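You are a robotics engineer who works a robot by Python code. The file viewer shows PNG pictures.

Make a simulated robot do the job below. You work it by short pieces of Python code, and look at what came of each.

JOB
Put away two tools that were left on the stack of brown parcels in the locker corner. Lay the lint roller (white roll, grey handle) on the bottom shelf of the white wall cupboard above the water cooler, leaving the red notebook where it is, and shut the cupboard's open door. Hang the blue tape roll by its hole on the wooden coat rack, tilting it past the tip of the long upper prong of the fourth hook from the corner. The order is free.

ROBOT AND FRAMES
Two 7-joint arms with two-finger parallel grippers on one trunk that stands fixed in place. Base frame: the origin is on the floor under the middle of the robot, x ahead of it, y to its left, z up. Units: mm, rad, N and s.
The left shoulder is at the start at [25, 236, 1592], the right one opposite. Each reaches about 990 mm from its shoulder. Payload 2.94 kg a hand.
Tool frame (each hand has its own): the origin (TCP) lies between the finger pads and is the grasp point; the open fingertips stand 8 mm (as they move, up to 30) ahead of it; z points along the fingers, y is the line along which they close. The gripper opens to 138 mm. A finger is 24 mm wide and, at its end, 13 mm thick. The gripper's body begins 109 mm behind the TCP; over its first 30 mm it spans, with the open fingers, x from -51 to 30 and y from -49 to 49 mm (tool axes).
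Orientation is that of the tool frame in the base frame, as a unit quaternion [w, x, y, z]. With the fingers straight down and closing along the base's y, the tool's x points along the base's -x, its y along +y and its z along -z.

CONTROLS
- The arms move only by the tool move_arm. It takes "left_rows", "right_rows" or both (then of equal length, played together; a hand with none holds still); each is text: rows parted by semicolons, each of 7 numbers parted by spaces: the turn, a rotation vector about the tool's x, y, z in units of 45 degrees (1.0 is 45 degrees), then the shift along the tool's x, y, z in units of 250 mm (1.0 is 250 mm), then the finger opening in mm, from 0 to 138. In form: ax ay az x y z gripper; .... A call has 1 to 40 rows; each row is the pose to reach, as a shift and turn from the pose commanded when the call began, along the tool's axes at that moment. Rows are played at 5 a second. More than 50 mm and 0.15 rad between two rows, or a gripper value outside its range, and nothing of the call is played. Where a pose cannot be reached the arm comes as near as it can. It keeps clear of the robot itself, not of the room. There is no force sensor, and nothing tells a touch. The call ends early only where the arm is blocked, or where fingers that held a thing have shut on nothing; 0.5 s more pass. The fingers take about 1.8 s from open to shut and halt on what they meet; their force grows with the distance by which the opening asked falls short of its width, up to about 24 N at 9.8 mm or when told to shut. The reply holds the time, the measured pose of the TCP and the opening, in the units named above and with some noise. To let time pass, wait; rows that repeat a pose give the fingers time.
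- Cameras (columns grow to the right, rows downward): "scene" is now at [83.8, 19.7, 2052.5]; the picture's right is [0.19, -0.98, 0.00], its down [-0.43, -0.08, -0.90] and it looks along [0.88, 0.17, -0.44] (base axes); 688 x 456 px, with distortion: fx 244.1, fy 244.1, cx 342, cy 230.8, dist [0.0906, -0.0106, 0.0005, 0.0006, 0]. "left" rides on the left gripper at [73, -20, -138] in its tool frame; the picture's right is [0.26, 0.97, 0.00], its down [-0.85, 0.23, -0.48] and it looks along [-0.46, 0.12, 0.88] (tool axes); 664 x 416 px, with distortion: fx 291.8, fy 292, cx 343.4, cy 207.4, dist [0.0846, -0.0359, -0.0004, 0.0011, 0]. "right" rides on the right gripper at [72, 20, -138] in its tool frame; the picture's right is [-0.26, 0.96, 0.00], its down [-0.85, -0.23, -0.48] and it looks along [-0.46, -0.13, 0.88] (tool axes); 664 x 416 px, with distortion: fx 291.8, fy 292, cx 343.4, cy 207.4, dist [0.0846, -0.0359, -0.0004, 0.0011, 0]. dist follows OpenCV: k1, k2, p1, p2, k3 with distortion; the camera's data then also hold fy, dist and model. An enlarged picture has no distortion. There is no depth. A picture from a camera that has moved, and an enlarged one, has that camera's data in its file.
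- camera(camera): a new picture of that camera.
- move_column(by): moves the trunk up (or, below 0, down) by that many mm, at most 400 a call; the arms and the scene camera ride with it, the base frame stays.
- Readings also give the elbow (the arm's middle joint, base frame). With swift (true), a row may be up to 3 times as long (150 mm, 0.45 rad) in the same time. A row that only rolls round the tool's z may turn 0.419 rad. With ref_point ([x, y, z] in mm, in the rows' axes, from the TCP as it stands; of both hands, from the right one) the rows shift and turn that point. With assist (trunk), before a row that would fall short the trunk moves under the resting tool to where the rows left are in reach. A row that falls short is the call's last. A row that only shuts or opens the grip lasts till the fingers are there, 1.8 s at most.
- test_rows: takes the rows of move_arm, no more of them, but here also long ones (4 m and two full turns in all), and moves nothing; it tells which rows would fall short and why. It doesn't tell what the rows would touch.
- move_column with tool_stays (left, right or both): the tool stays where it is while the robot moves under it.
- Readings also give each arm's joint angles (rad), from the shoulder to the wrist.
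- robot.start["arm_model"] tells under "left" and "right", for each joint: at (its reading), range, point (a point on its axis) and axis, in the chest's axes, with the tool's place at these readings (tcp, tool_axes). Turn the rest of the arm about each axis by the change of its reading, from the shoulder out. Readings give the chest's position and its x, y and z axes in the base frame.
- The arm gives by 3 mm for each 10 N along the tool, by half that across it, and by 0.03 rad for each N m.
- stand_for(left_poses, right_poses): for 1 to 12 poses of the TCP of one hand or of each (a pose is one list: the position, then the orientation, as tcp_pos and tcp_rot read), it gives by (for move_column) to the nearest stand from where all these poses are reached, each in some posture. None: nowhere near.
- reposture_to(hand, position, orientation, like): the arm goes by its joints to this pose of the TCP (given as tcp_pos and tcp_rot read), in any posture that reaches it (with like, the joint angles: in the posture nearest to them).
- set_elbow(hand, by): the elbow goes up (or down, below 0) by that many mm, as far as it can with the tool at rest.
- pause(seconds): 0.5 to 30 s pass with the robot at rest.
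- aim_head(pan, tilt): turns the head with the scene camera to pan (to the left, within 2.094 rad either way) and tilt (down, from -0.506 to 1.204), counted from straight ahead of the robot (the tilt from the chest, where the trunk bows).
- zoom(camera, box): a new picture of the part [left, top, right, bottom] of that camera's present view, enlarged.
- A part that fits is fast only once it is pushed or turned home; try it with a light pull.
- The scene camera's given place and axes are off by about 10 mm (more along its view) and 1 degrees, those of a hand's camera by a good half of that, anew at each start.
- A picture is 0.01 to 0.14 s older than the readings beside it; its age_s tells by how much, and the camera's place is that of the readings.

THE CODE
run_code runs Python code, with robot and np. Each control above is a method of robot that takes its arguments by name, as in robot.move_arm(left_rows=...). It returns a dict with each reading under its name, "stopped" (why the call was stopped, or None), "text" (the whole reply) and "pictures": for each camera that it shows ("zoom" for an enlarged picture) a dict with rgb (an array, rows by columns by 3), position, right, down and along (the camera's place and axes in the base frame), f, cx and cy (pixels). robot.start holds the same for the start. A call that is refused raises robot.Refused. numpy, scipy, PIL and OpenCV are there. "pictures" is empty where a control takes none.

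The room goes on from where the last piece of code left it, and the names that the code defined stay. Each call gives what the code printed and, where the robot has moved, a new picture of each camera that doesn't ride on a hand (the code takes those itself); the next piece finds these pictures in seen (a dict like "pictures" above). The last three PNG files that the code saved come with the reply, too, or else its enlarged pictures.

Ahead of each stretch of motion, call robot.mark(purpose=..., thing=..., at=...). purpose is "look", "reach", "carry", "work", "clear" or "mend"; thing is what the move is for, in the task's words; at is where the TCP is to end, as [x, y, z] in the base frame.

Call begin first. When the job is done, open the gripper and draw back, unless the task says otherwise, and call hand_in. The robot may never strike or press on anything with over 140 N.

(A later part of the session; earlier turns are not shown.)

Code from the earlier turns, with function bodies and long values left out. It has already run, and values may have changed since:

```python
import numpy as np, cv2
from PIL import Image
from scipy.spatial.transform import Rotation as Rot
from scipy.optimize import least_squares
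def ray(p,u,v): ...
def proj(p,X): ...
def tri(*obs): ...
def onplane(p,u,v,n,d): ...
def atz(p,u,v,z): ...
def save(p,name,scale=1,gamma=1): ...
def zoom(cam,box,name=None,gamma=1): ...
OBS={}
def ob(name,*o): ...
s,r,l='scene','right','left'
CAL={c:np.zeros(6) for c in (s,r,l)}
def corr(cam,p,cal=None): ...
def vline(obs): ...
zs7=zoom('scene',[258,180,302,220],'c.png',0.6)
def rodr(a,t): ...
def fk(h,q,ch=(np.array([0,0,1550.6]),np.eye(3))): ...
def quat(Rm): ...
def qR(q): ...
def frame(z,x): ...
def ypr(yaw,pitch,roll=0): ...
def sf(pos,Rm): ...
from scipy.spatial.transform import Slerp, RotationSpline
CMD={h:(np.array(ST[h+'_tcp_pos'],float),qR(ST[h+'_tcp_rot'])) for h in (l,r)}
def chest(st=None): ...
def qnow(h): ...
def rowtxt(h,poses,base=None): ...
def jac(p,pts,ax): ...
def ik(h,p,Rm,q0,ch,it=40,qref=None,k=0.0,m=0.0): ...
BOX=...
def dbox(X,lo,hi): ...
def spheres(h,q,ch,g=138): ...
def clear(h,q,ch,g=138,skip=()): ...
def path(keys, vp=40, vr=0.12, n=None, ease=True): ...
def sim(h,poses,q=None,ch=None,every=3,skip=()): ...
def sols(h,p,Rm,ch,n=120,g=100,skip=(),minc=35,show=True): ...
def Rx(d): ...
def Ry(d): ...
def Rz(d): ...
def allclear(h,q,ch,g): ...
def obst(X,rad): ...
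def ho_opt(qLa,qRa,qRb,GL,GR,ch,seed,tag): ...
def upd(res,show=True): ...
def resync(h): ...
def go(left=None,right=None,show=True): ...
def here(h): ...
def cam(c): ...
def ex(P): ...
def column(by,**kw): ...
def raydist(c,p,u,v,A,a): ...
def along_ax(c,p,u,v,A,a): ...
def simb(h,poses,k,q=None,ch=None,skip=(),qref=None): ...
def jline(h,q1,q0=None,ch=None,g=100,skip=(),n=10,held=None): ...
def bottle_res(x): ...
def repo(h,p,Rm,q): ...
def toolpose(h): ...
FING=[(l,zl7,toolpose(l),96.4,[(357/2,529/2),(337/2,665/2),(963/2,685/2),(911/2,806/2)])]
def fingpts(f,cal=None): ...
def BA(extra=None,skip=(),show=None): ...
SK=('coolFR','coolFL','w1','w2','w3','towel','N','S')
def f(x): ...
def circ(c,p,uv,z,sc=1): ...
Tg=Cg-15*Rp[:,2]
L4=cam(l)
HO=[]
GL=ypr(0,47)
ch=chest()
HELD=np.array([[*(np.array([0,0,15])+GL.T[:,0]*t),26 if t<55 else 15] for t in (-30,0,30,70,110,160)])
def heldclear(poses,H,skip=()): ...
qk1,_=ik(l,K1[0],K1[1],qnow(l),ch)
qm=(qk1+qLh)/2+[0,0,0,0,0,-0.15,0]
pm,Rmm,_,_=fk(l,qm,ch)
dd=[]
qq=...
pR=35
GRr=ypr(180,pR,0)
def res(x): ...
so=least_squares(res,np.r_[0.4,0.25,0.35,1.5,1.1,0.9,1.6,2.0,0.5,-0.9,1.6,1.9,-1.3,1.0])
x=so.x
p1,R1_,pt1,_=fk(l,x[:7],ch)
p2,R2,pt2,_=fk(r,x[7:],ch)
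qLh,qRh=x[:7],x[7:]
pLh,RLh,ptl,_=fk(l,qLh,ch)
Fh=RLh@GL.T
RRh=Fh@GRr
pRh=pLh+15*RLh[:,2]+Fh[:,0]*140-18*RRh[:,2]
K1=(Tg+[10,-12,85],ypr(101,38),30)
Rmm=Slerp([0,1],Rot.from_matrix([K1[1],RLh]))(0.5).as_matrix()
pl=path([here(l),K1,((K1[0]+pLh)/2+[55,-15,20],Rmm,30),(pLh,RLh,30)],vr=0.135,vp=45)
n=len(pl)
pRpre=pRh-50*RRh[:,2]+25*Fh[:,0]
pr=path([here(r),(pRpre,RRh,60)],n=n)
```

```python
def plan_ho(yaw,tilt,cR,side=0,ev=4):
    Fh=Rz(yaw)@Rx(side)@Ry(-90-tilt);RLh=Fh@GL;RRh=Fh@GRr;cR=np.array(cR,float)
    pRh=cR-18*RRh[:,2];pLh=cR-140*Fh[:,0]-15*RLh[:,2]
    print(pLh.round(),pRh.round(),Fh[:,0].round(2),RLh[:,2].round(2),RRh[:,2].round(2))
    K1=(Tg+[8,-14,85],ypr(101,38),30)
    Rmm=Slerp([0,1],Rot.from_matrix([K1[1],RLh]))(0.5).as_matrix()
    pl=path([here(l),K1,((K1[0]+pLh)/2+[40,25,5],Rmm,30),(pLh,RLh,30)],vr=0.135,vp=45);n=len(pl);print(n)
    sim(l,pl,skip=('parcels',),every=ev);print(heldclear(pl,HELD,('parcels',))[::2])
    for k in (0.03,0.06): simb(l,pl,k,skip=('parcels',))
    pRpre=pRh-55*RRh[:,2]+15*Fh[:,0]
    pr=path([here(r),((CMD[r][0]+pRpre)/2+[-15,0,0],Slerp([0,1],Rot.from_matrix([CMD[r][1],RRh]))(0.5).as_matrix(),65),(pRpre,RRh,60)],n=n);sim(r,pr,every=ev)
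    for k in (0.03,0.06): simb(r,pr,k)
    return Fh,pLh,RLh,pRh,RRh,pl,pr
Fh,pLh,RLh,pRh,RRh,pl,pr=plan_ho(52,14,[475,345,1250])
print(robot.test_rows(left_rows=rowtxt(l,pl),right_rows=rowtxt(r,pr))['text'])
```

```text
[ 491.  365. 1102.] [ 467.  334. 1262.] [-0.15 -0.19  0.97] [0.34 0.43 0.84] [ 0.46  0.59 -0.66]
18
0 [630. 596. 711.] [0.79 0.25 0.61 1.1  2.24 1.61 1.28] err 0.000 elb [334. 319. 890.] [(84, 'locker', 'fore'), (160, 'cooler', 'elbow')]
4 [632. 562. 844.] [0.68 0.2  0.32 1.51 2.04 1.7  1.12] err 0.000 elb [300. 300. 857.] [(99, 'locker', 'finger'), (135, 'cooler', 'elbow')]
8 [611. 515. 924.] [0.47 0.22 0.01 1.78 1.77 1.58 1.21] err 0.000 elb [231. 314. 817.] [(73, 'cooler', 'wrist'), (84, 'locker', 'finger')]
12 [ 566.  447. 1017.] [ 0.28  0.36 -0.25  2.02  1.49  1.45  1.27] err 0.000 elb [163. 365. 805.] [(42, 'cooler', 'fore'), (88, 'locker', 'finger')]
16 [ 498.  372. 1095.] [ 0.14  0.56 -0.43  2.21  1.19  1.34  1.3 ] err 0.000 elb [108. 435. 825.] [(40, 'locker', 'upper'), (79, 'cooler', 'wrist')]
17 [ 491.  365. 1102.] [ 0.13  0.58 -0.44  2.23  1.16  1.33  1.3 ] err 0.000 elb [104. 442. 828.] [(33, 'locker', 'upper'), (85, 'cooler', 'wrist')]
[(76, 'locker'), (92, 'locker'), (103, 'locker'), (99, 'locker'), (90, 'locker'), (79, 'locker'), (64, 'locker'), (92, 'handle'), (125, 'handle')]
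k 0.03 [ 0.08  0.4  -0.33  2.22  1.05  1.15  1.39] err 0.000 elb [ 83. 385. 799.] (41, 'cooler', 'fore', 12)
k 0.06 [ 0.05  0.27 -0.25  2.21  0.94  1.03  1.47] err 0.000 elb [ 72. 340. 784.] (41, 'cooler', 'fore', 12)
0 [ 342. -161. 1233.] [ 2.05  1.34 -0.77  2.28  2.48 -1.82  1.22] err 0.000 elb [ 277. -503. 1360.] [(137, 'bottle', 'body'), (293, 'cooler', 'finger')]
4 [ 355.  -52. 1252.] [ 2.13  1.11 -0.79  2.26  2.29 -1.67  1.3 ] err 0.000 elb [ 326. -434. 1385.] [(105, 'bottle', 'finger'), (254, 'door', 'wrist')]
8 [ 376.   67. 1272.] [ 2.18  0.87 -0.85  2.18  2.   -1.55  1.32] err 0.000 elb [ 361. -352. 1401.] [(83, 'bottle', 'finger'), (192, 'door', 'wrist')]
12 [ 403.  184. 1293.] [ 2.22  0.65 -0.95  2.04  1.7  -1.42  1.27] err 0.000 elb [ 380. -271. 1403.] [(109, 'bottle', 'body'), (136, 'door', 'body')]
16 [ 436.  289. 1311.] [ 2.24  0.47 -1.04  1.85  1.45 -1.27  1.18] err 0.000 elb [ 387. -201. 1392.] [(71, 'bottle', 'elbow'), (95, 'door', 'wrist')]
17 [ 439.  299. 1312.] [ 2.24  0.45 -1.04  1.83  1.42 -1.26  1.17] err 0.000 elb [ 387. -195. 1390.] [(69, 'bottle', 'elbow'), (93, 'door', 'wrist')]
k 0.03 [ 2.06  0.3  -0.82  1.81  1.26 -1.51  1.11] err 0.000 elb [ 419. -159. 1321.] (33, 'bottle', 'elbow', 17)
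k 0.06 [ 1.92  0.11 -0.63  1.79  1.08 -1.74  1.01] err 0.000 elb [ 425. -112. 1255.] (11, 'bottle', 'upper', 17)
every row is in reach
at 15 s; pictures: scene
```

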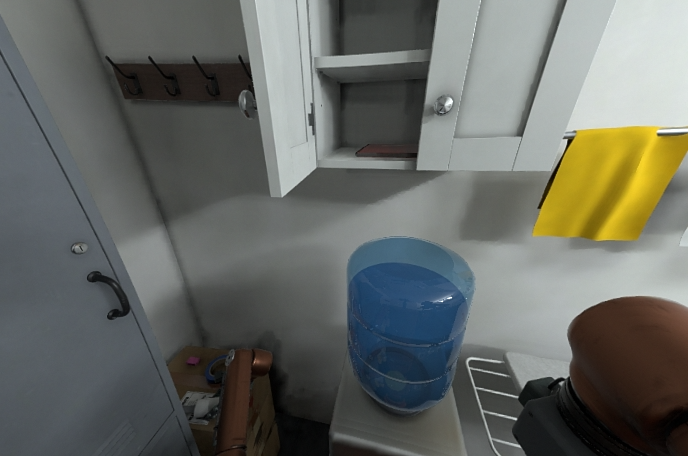

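```python
Fh,pLh,RLh,pRh,RRh,pl,pr=plan_ho(55,5,[450,385,1215],ev=6)
Fh,pLh,RLh,pRh,RRh,pl,pr=plan_ho(65,8,[430,390,1225],ev=6)
Fh,pLh,RLh,pRh,RRh,pl,pr=plan_ho(50,12,[455,375,1250],side=-12,ev=6)
```

```text
[ 451.  387. 1064.] [ 443.  376. 1229.] [-0.05 -0.07  1.  ] [0.38 0.55 0.74] [ 0.37  0.53 -0.77]
17
0 [631. 596. 710.] [0.79 0.25 0.62 1.1  2.24 1.61 1.28] err 0.000 elb [334. 319. 890.] [(84, 'locker', 'fore'), (160, 'cooler', 'elbow')]
6 [612. 542. 879.] [0.53 0.19 0.16 1.71 1.93 1.64 1.13] err 0.000 elb [254. 303. 827.] [(80, 'locker', 'finger'), (102, 'cooler', 'wrist')]
12 [ 522.  449. 1005.] [ 0.16  0.36 -0.26  2.15  1.49  1.44  1.21] err 0.000 elb [114. 371. 797.] [(58, 'cooler', 'wrist'), (73, 'locker', 'finger')]
16 [ 451.  387. 1064.] [-0.01  0.53 -0.43  2.33  1.2   1.37  1.25] err 0.000 elb [ 48. 427. 818.] [(48, 'locker', 'upper'), (105, 'cooler', 'wrist')]
[(76, 'locker'), (92, 'locker'), (100, 'locker'), (88, 'locker'), (70, 'locker'), (49, 'locker'), (34, 'locker'), (81, 'handle'), (102, 'handle')]
k 0.03 [-0.06  0.36 -0.33  2.32  1.11  1.19  1.32] err 0.000 elb [ 26. 370. 794.] (55, 'cooler', 'wrist', 11)
k 0.06 [-0.09  0.24 -0.28  2.31  1.04  1.08  1.38] err 0.000 elb [ 16. 331. 784.] (55, 'cooler', 'wrist', 11)
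0 [ 342. -159. 1232.] [ 2.05  1.33 -0.77  2.28  2.48 -1.82  1.23] err 0.000 elb [ 278. -502. 1360.] [(136, 'bottle', 'body'), (292, 'cooler', 'finger')]
6 [ 360.   38. 1253.] [ 2.17  0.89 -0.85  2.18  2.14 -1.61  1.32] err 0.000 elb [ 360. -360. 1398.] [(93, 'bottle', 'finger'), (191, 'door', 'wrist')]
12 [ 396.  244. 1275.] [ 2.26  0.49 -0.99  1.86  1.73 -1.42  1.18] err 0.000 elb [ 381. -206. 1401.] [(85, 'bottle', 'elbow'), (100, 'door', 'wrist')]
16 [ 422.  345. 1286.] [ 2.29  0.29 -1.04  1.61  1.57 -1.3   1.03] err 0.000 elb [ 373. -133. 1389.] [(63, 'bottle', 'elbow'), (82, 'door', 'wrist')]
k 0.03 [ 2.13  0.17 -0.83  1.6   1.38 -1.52  1.  ] err 0.000 elb [ 398. -106. 1328.] (34, 'bottle', 'upper', 16)
k 0.06 [ 2.01  0.01 -0.65  1.58  1.19 -1.73  0.94] err 0.000 elb [ 402.  -70. 1271.] (19, 'bottle', 'upper', 14)
[ 434.  399. 1075.] [ 425.  379. 1238.] [-0.06 -0.13  0.99] [0.27 0.57 0.78] [ 0.29  0.62 -0.73]
17
0 [631. 596. 710.] [0.79 0.25 0.62 1.1  2.24 1.61 1.28] err 0.000 elb [334. 319. 890.] [(84, 'locker', 'fore'), (160, 'cooler', 'elbow')]
6 [608. 546. 881.] [0.55 0.2  0.16 1.67 1.89 1.68 1.12] err 0.000 elb [261. 304. 831.] [(76, 'locker', 'finger'), (105, 'cooler', 'wrist')]
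12 [ 509.  459. 1012.] [ 0.19  0.37 -0.26  2.1   1.41  1.54  1.14] err 0.000 elb [128. 371. 799.] [(56, 'cooler', 'wrist'), (66, 'locker', 'finger')]
16 [ 434.  399. 1075.] [ 0.01  0.53 -0.43  2.3   1.13  1.45  1.14] err 0.000 elb [ 58. 427. 817.] [(48, 'locker', 'upper'), (102, 'cooler', 'wrist')]
[(76, 'locker'), (92, 'locker'), (96, 'locker'), (83, 'locker'), (60, 'locker'), (34, 'locker'), (22, 'locker'), (69, 'handle'), (95, 'handle')]
k 0.03 [-0.04  0.36 -0.32  2.29  1.03  1.28  1.23] err 0.000 elb [ 37. 369. 793.] (43, 'locker', 'finger', 10)
k 0.06 [-0.06  0.24 -0.26  2.28  0.96  1.17  1.29] err 0.000 elb [ 29. 329. 782.] (43, 'locker', 'finger', 10)
0 [ 342. -159. 1233.] [ 2.05  1.33 -0.77  2.28  2.48 -1.82  1.22] err 0.000 elb [ 278. -502. 1360.] [(136, 'bottle', 'body'), (292, 'cooler', 'finger')]
6 [ 355.   36. 1256.] [ 2.15  0.91 -0.82  2.19  2.15 -1.58  1.26] err 0.000 elb [ 359. -370. 1393.] [(96, 'bottle', 'finger'), (202, 'door', 'wrist')]
12 [ 385.  242. 1281.] [ 2.21  0.52 -0.94  1.92  1.73 -1.37  1.08] err 0.000 elb [ 390. -224. 1390.] [(83, 'bottle', 'elbow'), (105, 'door', 'wrist')]
16 [ 408.  343. 1293.] [ 2.23  0.34 -0.99  1.69  1.57 -1.23  0.89] err 0.000 elb [ 389. -155. 1376.] [(53, 'bottle', 'elbow'), (77, 'door', 'wrist')]
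k 0.03 [ 2.07  0.19 -0.78  1.68  1.38 -1.46  0.87] err 0.000 elb [ 412. -123. 1312.] (28, 'bottle', 'elbow', 16)
k 0.06 [ 1.95  0.03 -0.6   1.66  1.2  -1.68  0.81] err 0.000 elb [ 413.  -81. 1253.] (13, 'bottle', 'upper', 15)
[ 492.  371. 1104.] [ 445.  367. 1262.] [-0.29 -0.03  0.96] [0.24 0.55 0.8 ] [ 0.58  0.47 -0.67]
17
0 [631. 596. 711.] [0.79 0.25 0.61 1.1  2.24 1.61 1.28] err 0.000 elb [334. 319. 890.] [(84, 'locker', 'fore'), (160, 'cooler', 'elbow')]
6 [622. 537. 892.] [0.56 0.18 0.16 1.69 1.91 1.64 1.2 ] err 0.000 elb [264. 299. 832.] [(91, 'locker', 'finger'), (96, 'cooler', 'wrist')]
12 [ 554.  436. 1036.] [ 0.3   0.33 -0.26  2.03  1.41  1.49  1.37] err 0.000 elb [171. 355. 804.] [(29, 'cooler', 'fore'), (92, 'locker', 'finger')]
16 [ 492.  371. 1104.] [ 0.2   0.49 -0.43  2.18  1.14  1.41  1.42] err 0.000 elb [131. 408. 814.] [(50, 'cooler', 'wrist'), (67, 'locker', 'upper')]
[(76, 'locker'), (93, 'locker'), (101, 'locker'), (95, 'locker'), (82, 'locker'), (58, 'locker'), (43, 'locker'), (71, 'handle'), (103, 'handle')]
k 0.03 [ 0.16  0.33 -0.33  2.17  1.04  1.26  1.49] err 0.000 elb [113. 357. 792.] (28, 'cooler', 'fore', 12)
k 0.06 [ 0.14  0.22 -0.27  2.16  0.97  1.16  1.55] err 0.000 elb [105. 320. 782.] (27, 'cooler', 'fore', 12)
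0 [ 342. -159. 1233.] [ 2.05  1.33 -0.77  2.29  2.48 -1.82  1.23] err 0.000 elb [ 278. -501. 1361.] [(137, 'bottle', 'body'), (293, 'cooler', 'finger')]
6 [ 355.   35. 1264.] [ 2.23  0.88 -0.85  2.2   2.11 -1.65  1.36] err 0.000 elb [ 350. -352. 1415.] [(99, 'bottle', 'finger'), (205, 'door', 'wrist')]
12 [ 385.  240. 1297.] [ 2.36  0.48 -1.02  1.91  1.64 -1.5   1.26] err 0.000 elb [ 356. -194. 1430.] [(113, 'bottle', 'elbow'), (140, 'door', 'body')]
16 [ 408.  340. 1313.] [ 2.41  0.29 -1.1   1.69  1.43 -1.38  1.13] err 0.000 elb [ 344. -124. 1421.] [(94, 'bottle', 'upper'), (126, 'handle', 'finger')]
k 0.03 [ 2.25  0.17 -0.9   1.67  1.26 -1.6   1.08] err 0.000 elb [ 376.  -97. 1362.] (53, 'bottle', 'upper', 16)
k 0.06 [ 2.12  0.03 -0.74  1.65  1.07 -1.79  1.  ] err 0.000 elb [ 387.  -63. 1305.] (33, 'bottle', 'upper', 13)
at 15 s; pictures: none, as the robot has not moved
```

```python
Fh,pLh,RLh,pRh,RRh,pl,pr=plan_ho(53,10,[470,355,1235],side=-4,ev=6)
k=pr[12];pr=path([here(r),(k[0],k[1],62)],n=len(pl));sim(r,pr,every=6);simb(r,pr,0.06)
robot.mark(purpose='carry',thing='lint roller',at=pLh.round().tolist())
go(pl,pr)
L5=cam(l);save(L5,'a.png',2,0.7);R5=cam(r);save(R5,'b.png',2,0.7)
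```

```text
[ 488.  361. 1086.] [ 462.  345. 1248.] [-0.16 -0.1   0.98] [0.32 0.51 0.8 ] [ 0.46  0.54 -0.71]
17
0 [631. 596. 711.] [0.79 0.25 0.61 1.1  2.24 1.61 1.28] err 0.000 elb [334. 319. 890.] [(84, 'locker', 'fore'), (160, 'cooler', 'elbow')]
6 [621. 535. 886.] [0.56 0.19 0.15 1.68 1.9  1.64 1.17] err 0.000 elb [261. 300. 830.] [(90, 'locker', 'finger'), (93, 'cooler', 'wrist')]
12 [ 551.  428. 1021.] [ 0.26  0.35 -0.3   2.05  1.43  1.47  1.28] err 0.000 elb [154. 361. 801.] [(32, 'cooler', 'fore'), (98, 'bottle', 'wrist')]
16 [ 488.  361. 1086.] [ 0.14  0.51 -0.47  2.21  1.15  1.39  1.3 ] err 0.000 elb [107. 416. 815.] [(59, 'locker', 'upper'), (60, 'cooler', 'wrist')]
[(76, 'locker'), (93, 'locker'), (102, 'locker'), (97, 'locker'), (84, 'locker'), (69, 'locker'), (63, 'locker'), (97, 'handle'), (127, 'handle')]
k 0.03 [ 0.09  0.35 -0.36  2.2   1.05  1.22  1.38] err 0.000 elb [ 86. 364. 791.] (31, 'cooler', 'fore', 12)
k 0.06 [ 0.07  0.24 -0.3   2.19  0.97  1.12  1.44] err 0.000 elb [ 76. 326. 781.] (30, 'cooler', 'fore', 12)
0 [ 342. -160. 1233.] [ 2.05  1.33 -0.77  2.28  2.48 -1.82  1.22] err 0.000 elb [ 278. -502. 1360.] [(137, 'bottle', 'body'), (293, 'cooler', 'finger')]
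6 [ 365.   26. 1260.] [ 2.18  0.92 -0.84  2.2   2.12 -1.62  1.32] err 0.000 elb [ 354. -371. 1400.] [(87, 'bottle', 'finger'), (205, 'door', 'wrist')]
12 [ 406.  219. 1288.] [ 2.26  0.55 -0.98  1.95  1.67 -1.44  1.21] err 0.000 elb [ 379. -230. 1406.] [(98, 'bottle', 'elbow'), (119, 'door', 'wrist')]
16 [ 434.  314. 1301.] [ 2.28  0.38 -1.05  1.74  1.47 -1.31  1.09] err 0.000 elb [ 378. -165. 1396.] [(69, 'bottle', 'elbow'), (95, 'door', 'wrist')]
k 0.03 [ 2.11  0.25 -0.85  1.73  1.3  -1.54  1.05] err 0.000 elb [ 407. -135. 1332.] (36, 'bottle', 'elbow', 16)
k 0.06 [ 1.99  0.08 -0.67  1.71  1.12 -1.75  0.97] err 0.000 elb [ 415.  -95. 1272.] (15, 'bottle', 'upper', 16)
0 [ 343. -162. 1232.] [ 2.05  1.34 -0.77  2.28  2.48 -1.82  1.22] err 0.000 elb [ 277. -503. 1359.] [(136, 'bottle', 'body'), (292, 'cooler', 'finger')]
6 [ 367.  -15. 1254.] [ 2.14  1.01 -0.82  2.22  2.2  -1.66  1.3 ] err 0.000 elb [ 345. -401. 1391.] [(86, 'bottle', 'finger'), (222, 'door', 'wrist')]
12 [ 393.  141. 1276.] [ 2.22  0.69 -0.92  2.06  1.84 -1.52  1.26] err 0.000 elb [ 376. -286. 1405.] [(99, 'bottle', 'finger'), (145, 'door', 'wrist')]
16 [ 406.  219. 1288.] [ 2.25  0.55 -0.98  1.95  1.67 -1.44  1.21] err 0.000 elb [ 380. -230. 1405.] [(97, 'bottle', 'elbow'), (119, 'door', 'wrist')]
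k 0.06 [ 1.94  0.2  -0.58  1.93  1.35 -1.96  1.18] err 0.000 elb [ 431. -142. 1272.] (19, 'bottle', 'upper', 16)
time: 19.1
left_tcp_pos: [487.3, 361.1, 1085.6]
left_tcp_rot: [-0.414, 0.269, 0.173, 0.852]
left_width: 51.0
left_joint angles: [0.147, 0.508, -0.469, 2.211, 1.15, 1.391, 1.297]
left_elbow: [107.8, 417.4, 816.7]
right_tcp_pos: [403.9, 219.2, 1285.9]
right_tcp_rot: [0.3, -0.387, 0.865, 0.113]
right_width: 64.1
right_joint angles: [2.251, 0.548, -0.983, 1.955, 1.658, -1.445, 1.216]
right_elbow: [380.4, -229.9, 1406.9]
left joints allow a turn about the tool's z of: [3.142, -1.745]
right joints allow a turn about the tool's z of: [1.745, -4.189]
trunk travel left (down, up): [-322.0, 412.0]
chest position: [38.8, -0.2, 1150.5]
chest axes: [[0.9945, 0.0, -0.1048], [0.0, 1.0, -0.0002], [0.1048, 0.0002, 0.9945]]
head pan, tilt: [0.187, 0.45]
left err [-0.2  0.2  0.1] [-0.17 -0.04  0.21] chest [38.8, -0.2, 1150.5]
right err [-1.7 -0.3 -1.6] [-0.27 -0.43 -0.23] chest [38.8, -0.2, 1150.5]
at 19 s; pictures: scene, a.png, b.png
```

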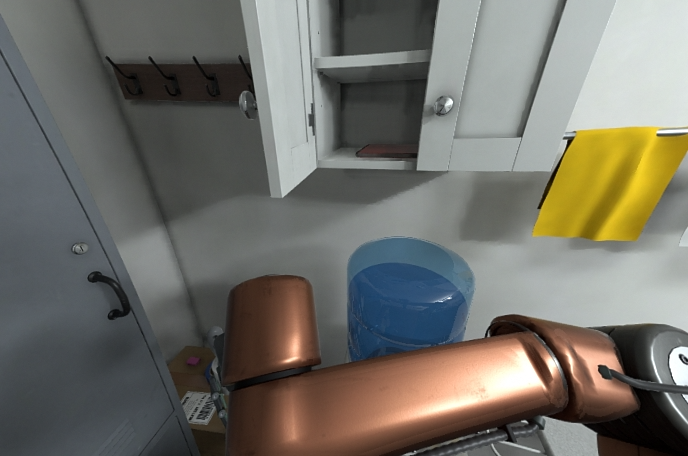

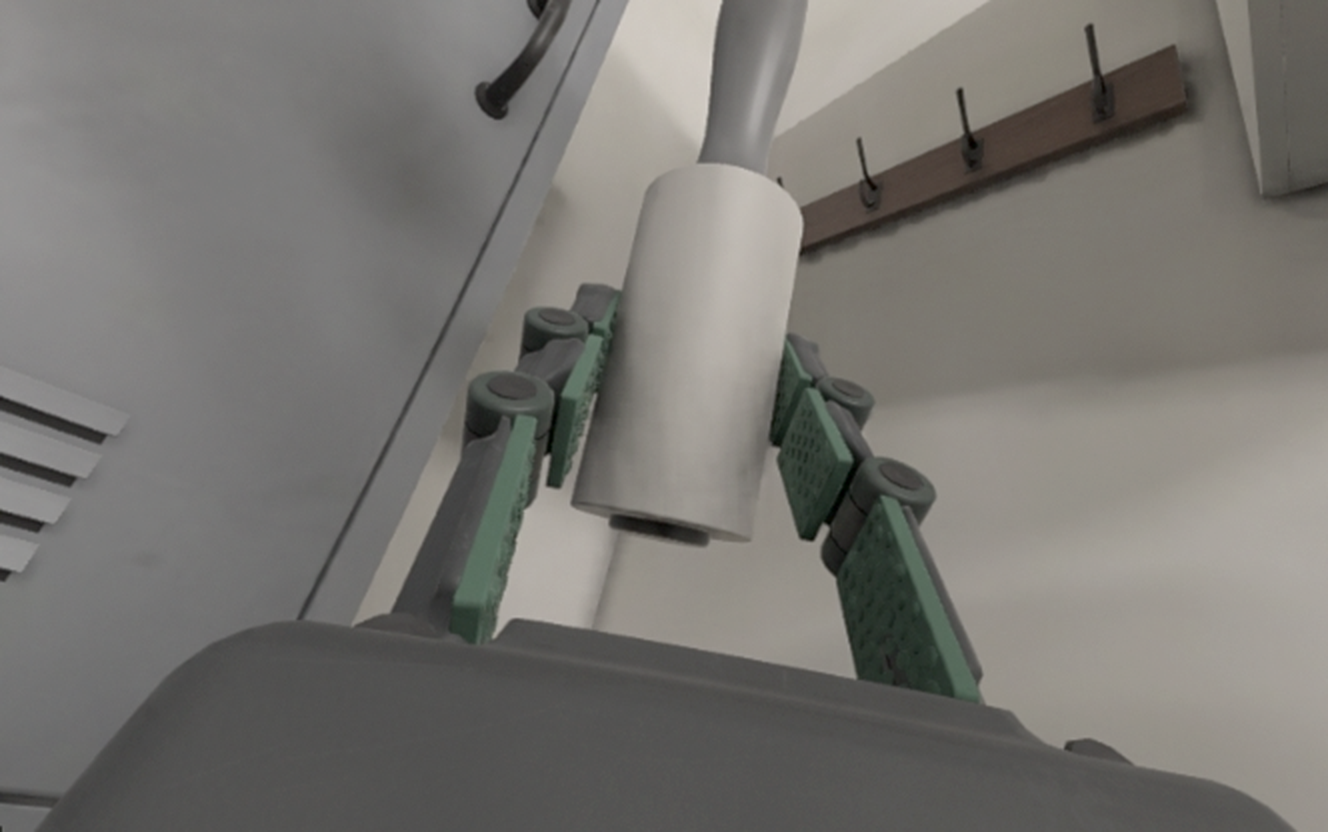

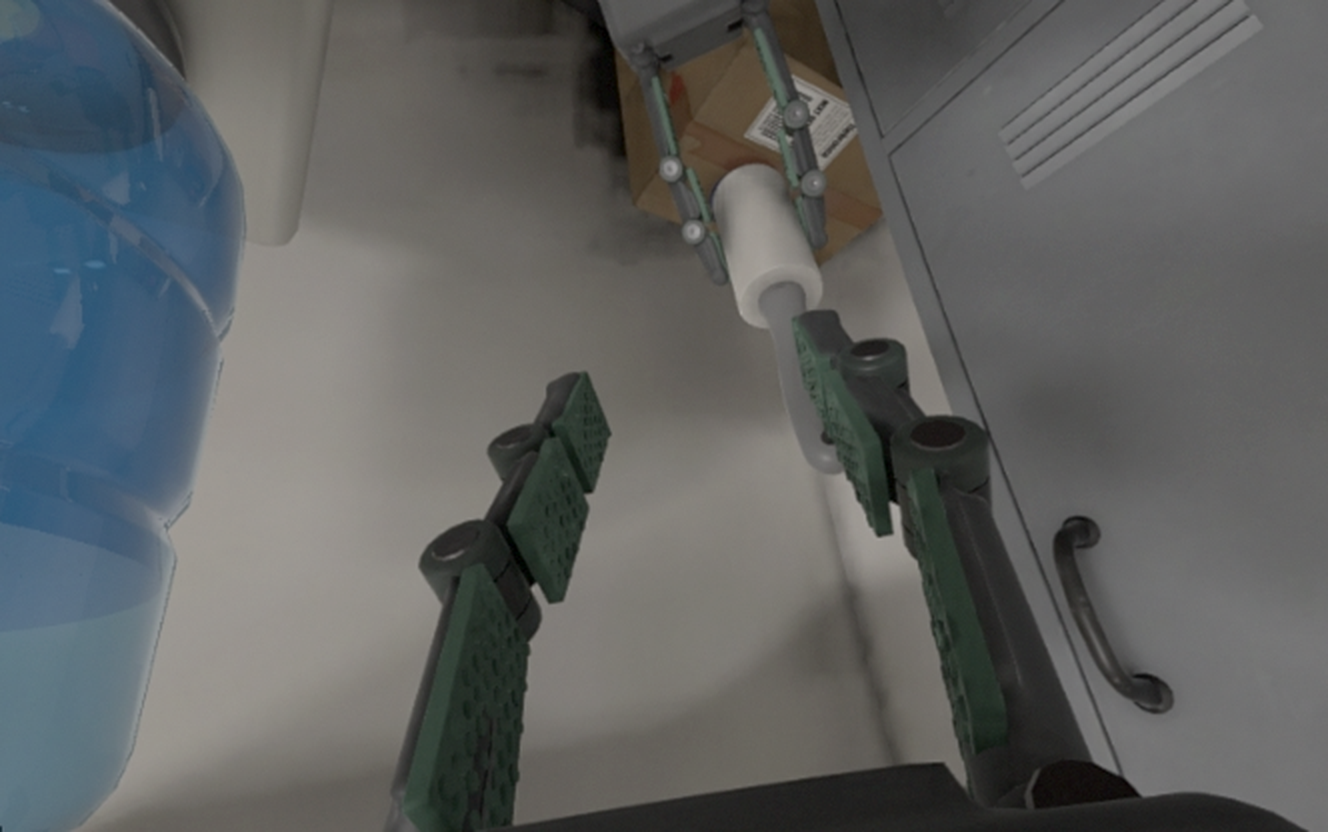

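```python
zl9=zoom(l,[465,0,645,110],'a.png',0.6);save(zl9,'a.png',2,0.6)
zr11=zoom(r,[265,70,465,260]);
def overlay(c,p,pts,name,sc=2,gamma=0.7):
    a=(255*(p['rgb']/255.)**gamma).astype(np.uint8);a=cv2.resize(a,None,fx=sc,fy=sc,interpolation=cv2.INTER_CUBIC)
    for u,v in proj(corr(c,p),pts):
        if abs(u)<5000 and abs(v)<5000: cv2.circle(a,(int(round((u+.5)*sc)),int(round((v+.5)*sc))),2,(255,0,0),-1)
    Image.fromarray(a).save(name)
tp,tR=toolpose(l);F=tR@GL.T;O=tp+15*tR[:,2]-8*F[:,0]
def rollerpts(O,F):
    th=np.linspace(0,2*np.pi,25)[:-1]
    pts=[[sx,25.7*np.cos(t),25.7*np.sin(t)] for sx in (-41,60) for t in th]+[[sx,y,0] for sx,w in ((80,11),(125,15),(148,15),(163,14.5),(182,0)) for y in (-w,0,w)]+[[164.5,1,10]]
    return O+np.array(pts)@F.T
overlay(r,zr11,rollerpts(O,F),'b.png')
zr12=zoom(r,[310,0,450,130]);save(zr12,'c.png',2,0.7)
```

```text
at 19 s; pictures: a.png, b.png, c.png
```

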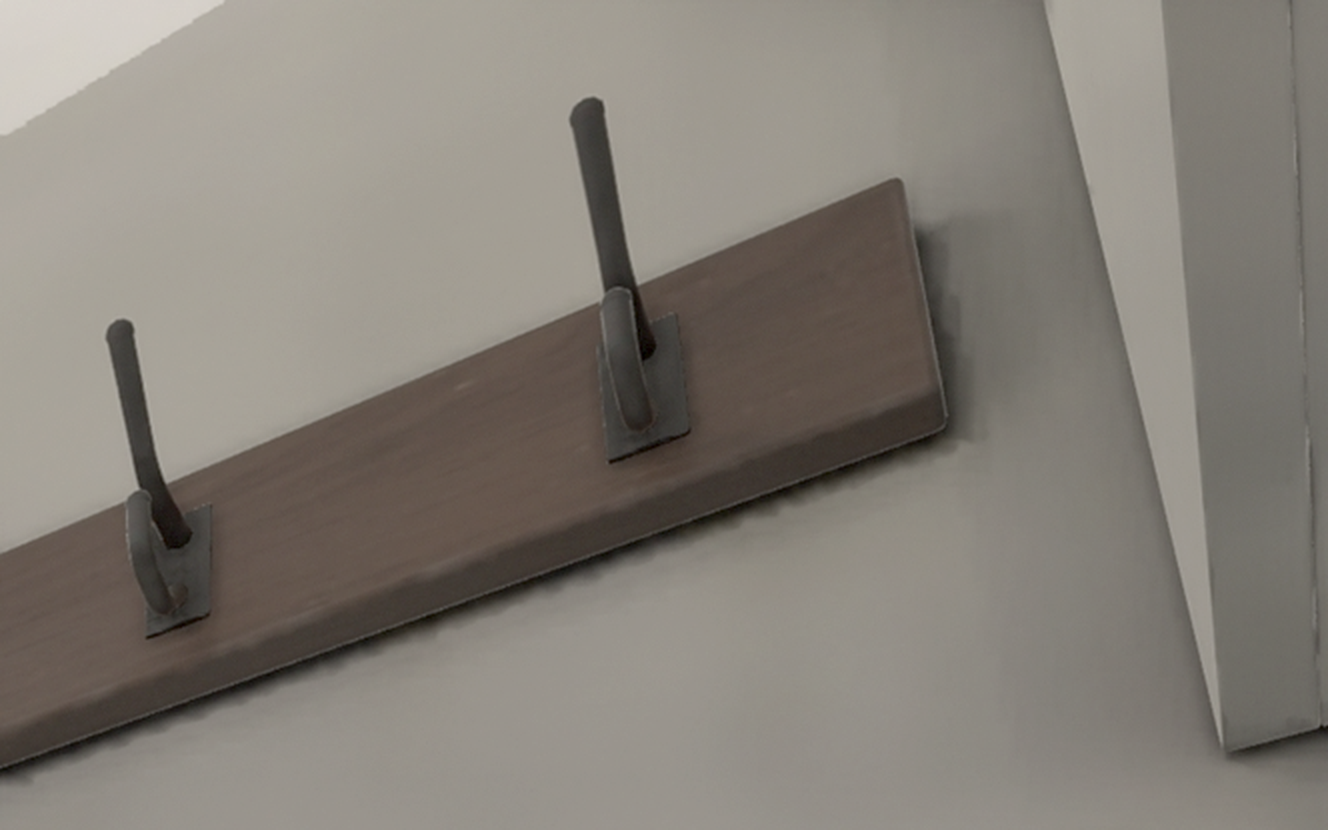

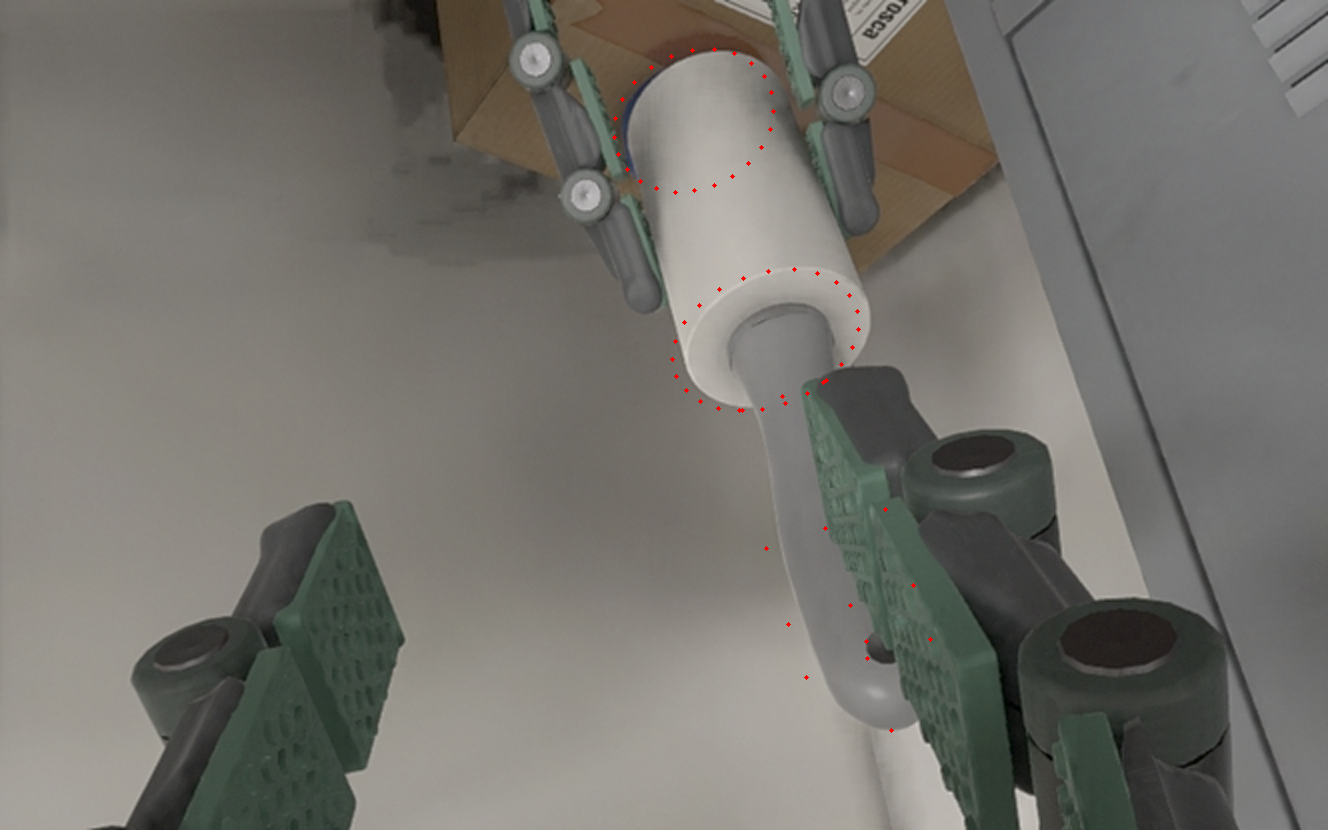

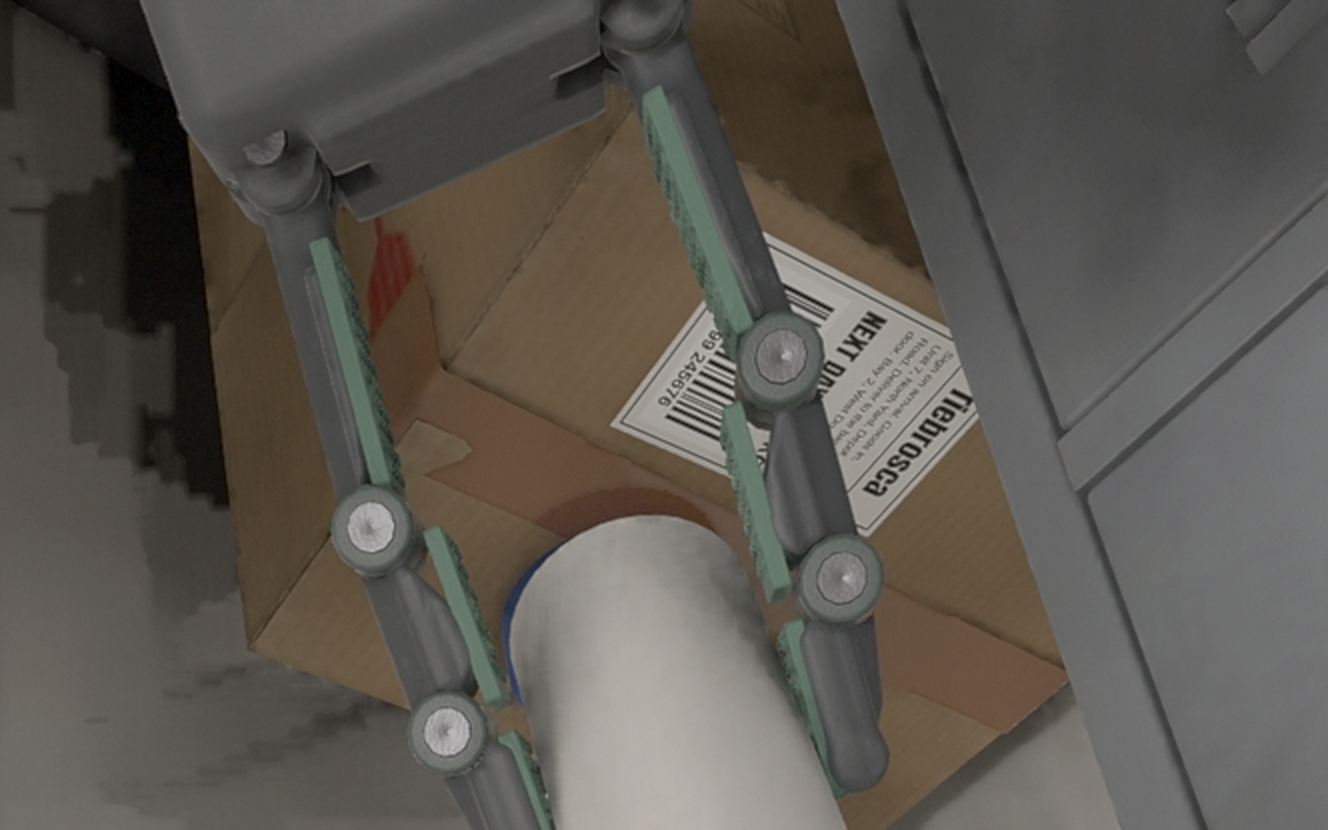

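```python
FING.append((r,zr11,toolpose(r),64.1,[(350/2,501/2),(404/2,641/2),(804/2,385/2),(826/2,530/2)]))
print(fingpts(FING[1]).round(1))
ob('label',(r,zr12,305,212.5));ob('notch',(r,zr12,236,226));ob('boxFR',(r,zr12,124.5,325));ob('tip4',(l,zl9,293.5,58));ob('tip3',(l,zl9,60,166.5));ob('pl3',(l,zl9,104.5,308));ob('pl4',(l,zl9,345,216),(s,zs7,406,305));ob('pl4t',(l,zl9,339,156.5),(s,zs7,391,160))
ob('lhBot',(r,R5,540,266),(l,L5,246,50));ob('lhTop',(r,R5,575,346.5));ob('label3',(l,L4,938/2-.25,126/2-.25))
P=BA(ex,SK,('label','label3','hole','notch','rollend','tip4','tip3','pl3','pl4','pl4t','shelfLFT','shelfLB','nbFL','odoorB','lhBot','lhTop'))
print(fingpts(FING[1]).round(1),fingpts(FING[0]).round(1))
overlay(r,zr11,rollerpts(O,F),'b.png');overlay(l,L5,rollerpts(O,F),'a.png')
```

```text
[[  3.4 -32.   42.4]
 [-21.8 -32.   41.5]
 [ 30.3  32.  -28.4]
 [ 11.2  32.  -19.8]]
scene [-0.23  2.2   2.63] [-11.3   1.5 -20. ] sd [0.08 0.1  0.08] [1.4 2.1 1.5]
right [ 0.33 -1.55  2.08] [ 0.8 -7.6  5.5] sd [0.08 0.07 0.1 ] [0.3 1.2 1.8]
left [-0.68 -1.37 -0.21] [-0.9 15.8 -2.1] sd [0.06 0.07 0.17] [0.4 1.  1.8]
label [677.8 579.9 682.5] sd [1.  1.5 2.2] [1.3 1.4 6.8 5.7 4.4 3.9 4.5 5.8]
notch [714.9 538.2 679.7] sd [1.2 1.5 2.7] [3.4 2.7 7.6 6.4 4.2 5.5 8.  5.2]
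rollend [641.5 537.2 697.7] sd [1.  1.7 3.7] [3.3 2.5 6.5 5.  2.2 4.8]
shelfLFT [ 713.5  163.3 1557.9] sd [2.7 1.3 2.3] [1.3 4.6 2.1]
shelfLB [ 961.8  145.4 1557.1] sd [4.  1.5 2.3] [2.3 6.  3. ]
odoorB [ 468.5  159.3 1547.6] sd [1.8 1.5 2.3] [3.5 2.8 2.4]
label3 [666.2 715.  683.3] sd [1.  2.2 2.3] [4.7 4.5 2.  7.3 1.7 3.1]
hole [589.4 713.7 718.4] sd [1.3 4.3 4.4] [2.1 2.6 1. ]
lhTop [ 456.8  532.9 1378.8] sd [1.2 1.3 2.4] [5.8 4.1 4.8 2.5]
lhBot [ 459.6  540.7 1282. ] sd [1.1 1.3 1.7] [5.8 3.8 0.6 2.1 8.7]
nbFL [ 753.    76.1 1559. ] sd [3.2 1.2 2.5] [1.9 2.5 5.4]
tip3 [ 904.4  516.4 1790. ] sd [2.5 1.8 1.9] [ 8.8  7.6 12.6]
tip4 [ 902.8  388.6 1789.2] sd [2.5 1.5 1.8] [ 9.4  7.7 18.2]
pl3 [ 967.   505.7 1710.2] sd [2.7 1.8 1.8] [ 8.6  6.8 13.1]
pl4 [ 960.9  371.5 1715.1] sd [2.8 1.5 1.9] [16.7 10. ]
pl4t [ 959.4  371.  1769.4] sd [2.9 1.6 1.9] [15.6  8.9]
[[ 14.4 -32.   37.3]
 [ -7.7 -32.   34. ]
 [ 17.   32.   22.5]
 [-18.3  32.   52.3]] [[  1.4 -48.2  20.8]
 [-20.8 -48.2  20.7]
 [  0.1  48.2  25.3]
 [-22.7  48.2  25. ]]
at 19 s; pictures: b.png, a.png
```

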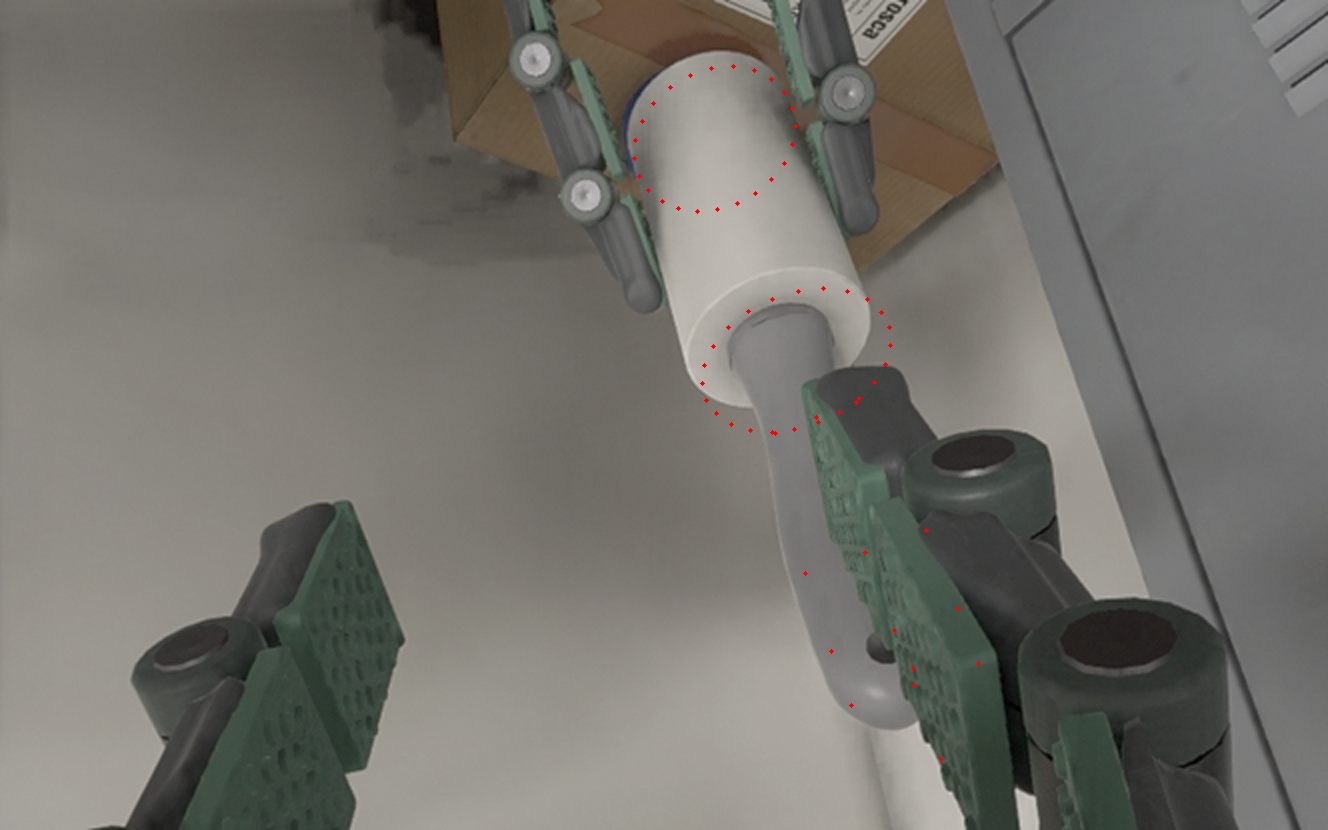

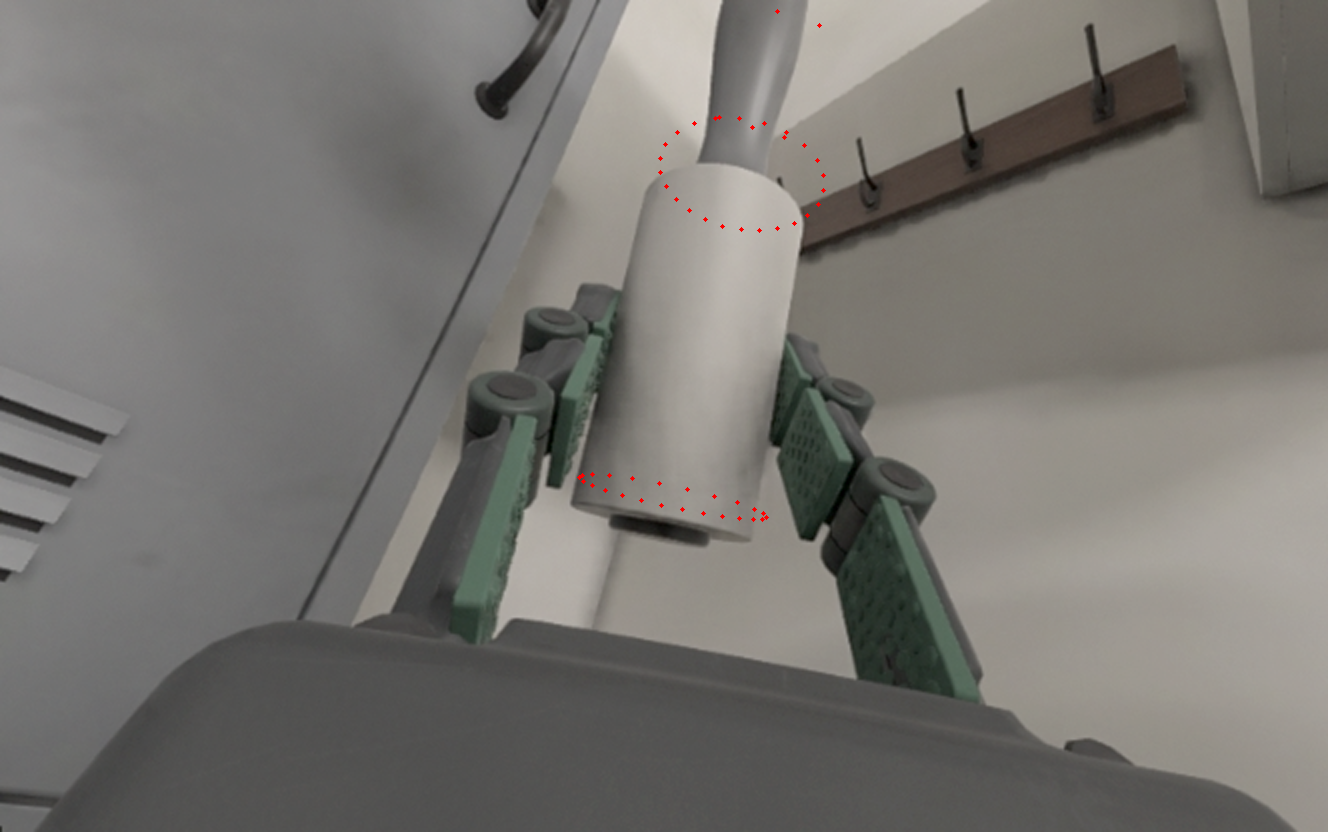

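```python
for n in ('tip4','tip3','pl3','pl4','pl4t'): OBS[n]=[o for o in OBS[n] if o[1] is not zl9]
CAL[s]=np.r_[np.radians([1.03,-0.98,0.2]),-2.7,5.8,-21.5];CAL[r]=np.r_[np.radians([-0.21,-0.32,0.27]),2.7,-2.6,0.2];CAL[l]=np.r_[np.radians([-0.57,0.17,0.42]),-2.9,6,-5.8]
print('tips seen by left cam',[onplane(corr(l,p),u,v,[1,0,0],916) for p,u,v in ((zl9,293.5,58),(zl9,60,166.5),(L5,429.5,70),(L5,389.5,90))])
ob('tip4',(l,zl9,60,166.5));ob('pl4',(l,zl9,104.5,308));ob('pl4t',(l,zl9,106,252))
def fingres(f,cal):
    c,p,(tp,tR),w,uv=f;out=[]
    zt=np.interp(w,[0,30,55,75,96,115,138],[26,29.5,30,28.5,24.5,19,8])
    X=tp+np.array([[11.3,-w/2,zt],[-11.3,-w/2,zt],[11.3,w/2,zt],[-11.3,w/2,zt]])@tR.T
    q=corr(c,p,cal)
    for x,(u,v) in zip(X,uv):
        o,d=ray(q,u,v);e=x-o;out.extend(tR.T@(e-(e@d)*d))
    return np.array(out)
def BA(extra=None,skip=(),show=None):
    names=[n for n in OBS if n not in skip and len(OBS[n])>1]
    X0=[tri(*[(corr(c,p),u,v) for c,p,u,v in OBS[n]])[0] for n in names]
    pre=[]
    for i,n in enumerate(names):
        for c,p,u,v in OBS[n]:
            M=np.stack([p['right'],p['down'],p['along']],1);U,_,Vt=np.linalg.svd(M);M=U@Vt
            o,rr=ray(p,u,v);pre.append((i,(s,r,l).index(c),M,o,M.T@rr,np.hypot(1.2/p['f'],0.001 if c==s else 0.002)))
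    I,K,MM,OO,DD,SG=[np.array(z) for z in zip(*pre)]
    def res(x):
        cal=x[:18].reshape(3,6);X=x[18:].reshape(-1,3)
        Rs=Rot.from_rotvec(cal[:,:3]).as_matrix()
        v=np.einsum('nji,nj->ni',Rs[K],np.einsum('nji,nj->ni',MM,X[I]-OO)-cal[K,3:]);nv=np.linalg.norm(v,axis=1)
        out=list(((v/nv[:,None]-DD)/np.hypot(SG,0.7/nv)[:,None]).ravel())
        for k,(a,b) in enumerate([(0.014,np.array([8,8,18])),(0.008,np.array([4,4,8])),(0.008,np.array([4,4,8]))]):
            out.extend(cal[k,:3]/a);out.extend(cal[k,3:]/b)
        for f in FING: out.extend(fingres(f,dict(zip((s,r,l),cal)))/1.0)
        if extra: out.extend(extra(dict(zip(names,X))))
        return np.array(out)
    x0=np.concatenate([np.concatenate([CAL[c] for c in (s,r,l)]),np.ravel(X0)])
    so=least_squares(res,x0,x_scale='jac')
    for k,c in enumerate((s,r,l)): CAL[c]=so.x[6*k:6*k+6]
    P=dict(zip(names,so.x[18:].reshape(-1,3)));rr=so.fun[:3*len(pre)].reshape(-1,3)
    sd=np.sqrt(np.diag(np.linalg.pinv(so.jac.T@so.jac)))
    for k,c in enumerate((s,r,l)): print(c,np.degrees(CAL[c][:3]).round(2),CAL[c][3:].round(1),'sd',np.degrees(sd[6*k:6*k+3]).round(2),sd[6*k+3:6*k+6].round(1))
    for i,n in enumerate(names):
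        e=np.linalg.norm(rr[I==i],axis=1)
        if show is None or n in show or e.max()>3: print(n,P[n].round(1),'sd',sd[18+3*i:21+3*i].round(1),e.round(1))
    return P
P=BA(ex,SK,('label','label3','hole','notch','rollend','tip1','tip2','tip4','tip3','pl3','pl4','pl4t','shelfLFT','shelfLB','nbFL','odoorB','lhBot','lhTop'))
for f in FING: print(fingres(f,CAL).round(1))
overlay(r,zr11,rollerpts(O,F),'b.png');overlay(l,L5,rollerpts(O,F),'a.png')
```

```text
tips seen by left cam [array([ 916. ,  321.1, 1803.7]), array([ 916. ,  461.4, 1804.7]), array([ 916. ,  601.9, 1805.9]), array([ 916. ,  742.3, 1803.6])]
scene [ 1.14 -0.99  0.25] [ -0.3   6.8 -25. ] sd [0.08 0.1  0.07] [1.4 1.6 1.6]
right [-0.32 -0.21  0.31] [-2.2 -4.7 -2.5] sd [0.08 0.06 0.1 ] [0.6 0.6 1.6]
left [-0.58  0.16  0.4 ] [-2.8  6.5 -7.4] sd [0.06 0.07 0.17] [0.6 0.6 1.5]
label [682.5 609.3 659.5] sd [1.1 1.5 2.3] [0.3 0.3 0.3 0.4 0.3 0.3 0.1 0.3]
notch [722.2 563.5 659.5] sd [1.3 1.5 2.9] [0.6 0.8 0.8 0.4 0.  0.7 0.7 0.7]
rollend [639.5 558.4 683.8] sd [1.1 1.7 3.9] [0.3 0.8 0.2 0.5 0.3 0.1]
shelfLFT [ 715.4  190.3 1567.6] sd [2.8 1.4 2.1] [0.2 0.5 0.2]
shelfLB [ 977.5  189.8 1567.6] sd [4.2 1.7 2.1] [0.1 0.6 0.3]
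odoorB [ 463.2  171.5 1552.6] sd [1.9 1.6 1.9] [0.5 0.1 0.3]
label3 [670.5 758.8 659.3] sd [1.1 2.3 2.4] [0.6 0.4 0.2 0.6 0.2 0.8]
hole [583.6 758.4 695.7] sd [1.4 4.8 4.8] [0.5 0.2 0.1]
lhTop [ 446.9  546.9 1382.7] sd [1.2 1.4 2.2] [0.3 0.5 1.  0.6]
lhBot [ 446.7  546.6 1292.9] sd [1.1 1.3 1.6] [0.4 0.6 0.9 0.7 0.2]
nbFL [ 762.   104.1 1569. ] sd [3.3 1.3 2.3] [0.1 0.3 0.5]
tip1 [ 911.6  875.5 1800.2] sd [5.8 5.9 2.1] [0.1 0.1]
tip2 [ 911.5  736.6 1800.5] sd [5.4 4.7 2. ] [0.3 0.3]
tip3 [ 912.3  597.7 1800.5] sd [5.  3.7 2. ] [0.2 0.2]
tip4 [ 913.6  459.2 1800.8] sd [2.5 1.6 1.7] [0.2 0.4 0.3]
pl3 [ 979.6  590.5 1718.4] sd [5.7 3.9 2.1] [0.1 0.1]
pl4 [ 977.1  449.1 1718.2] sd [2.8 1.7 1.8] [0.  0.1]
pl4t [ 976.4  448.4 1774.3] sd [2.9 1.7 1.8] [0.1 0.2]
[-0.4  0.3 -0.1 -0.5  0.2 -0.2 -0.1 -0.4  0.1  0.1 -0.5  0.3]
[-0.4  0.2 -0.1  0.7  0.2  0.5  0.  -1.4  0.1 -0.1 -0.4  0. ]
at 19 s; pictures: b.png, a.png
```

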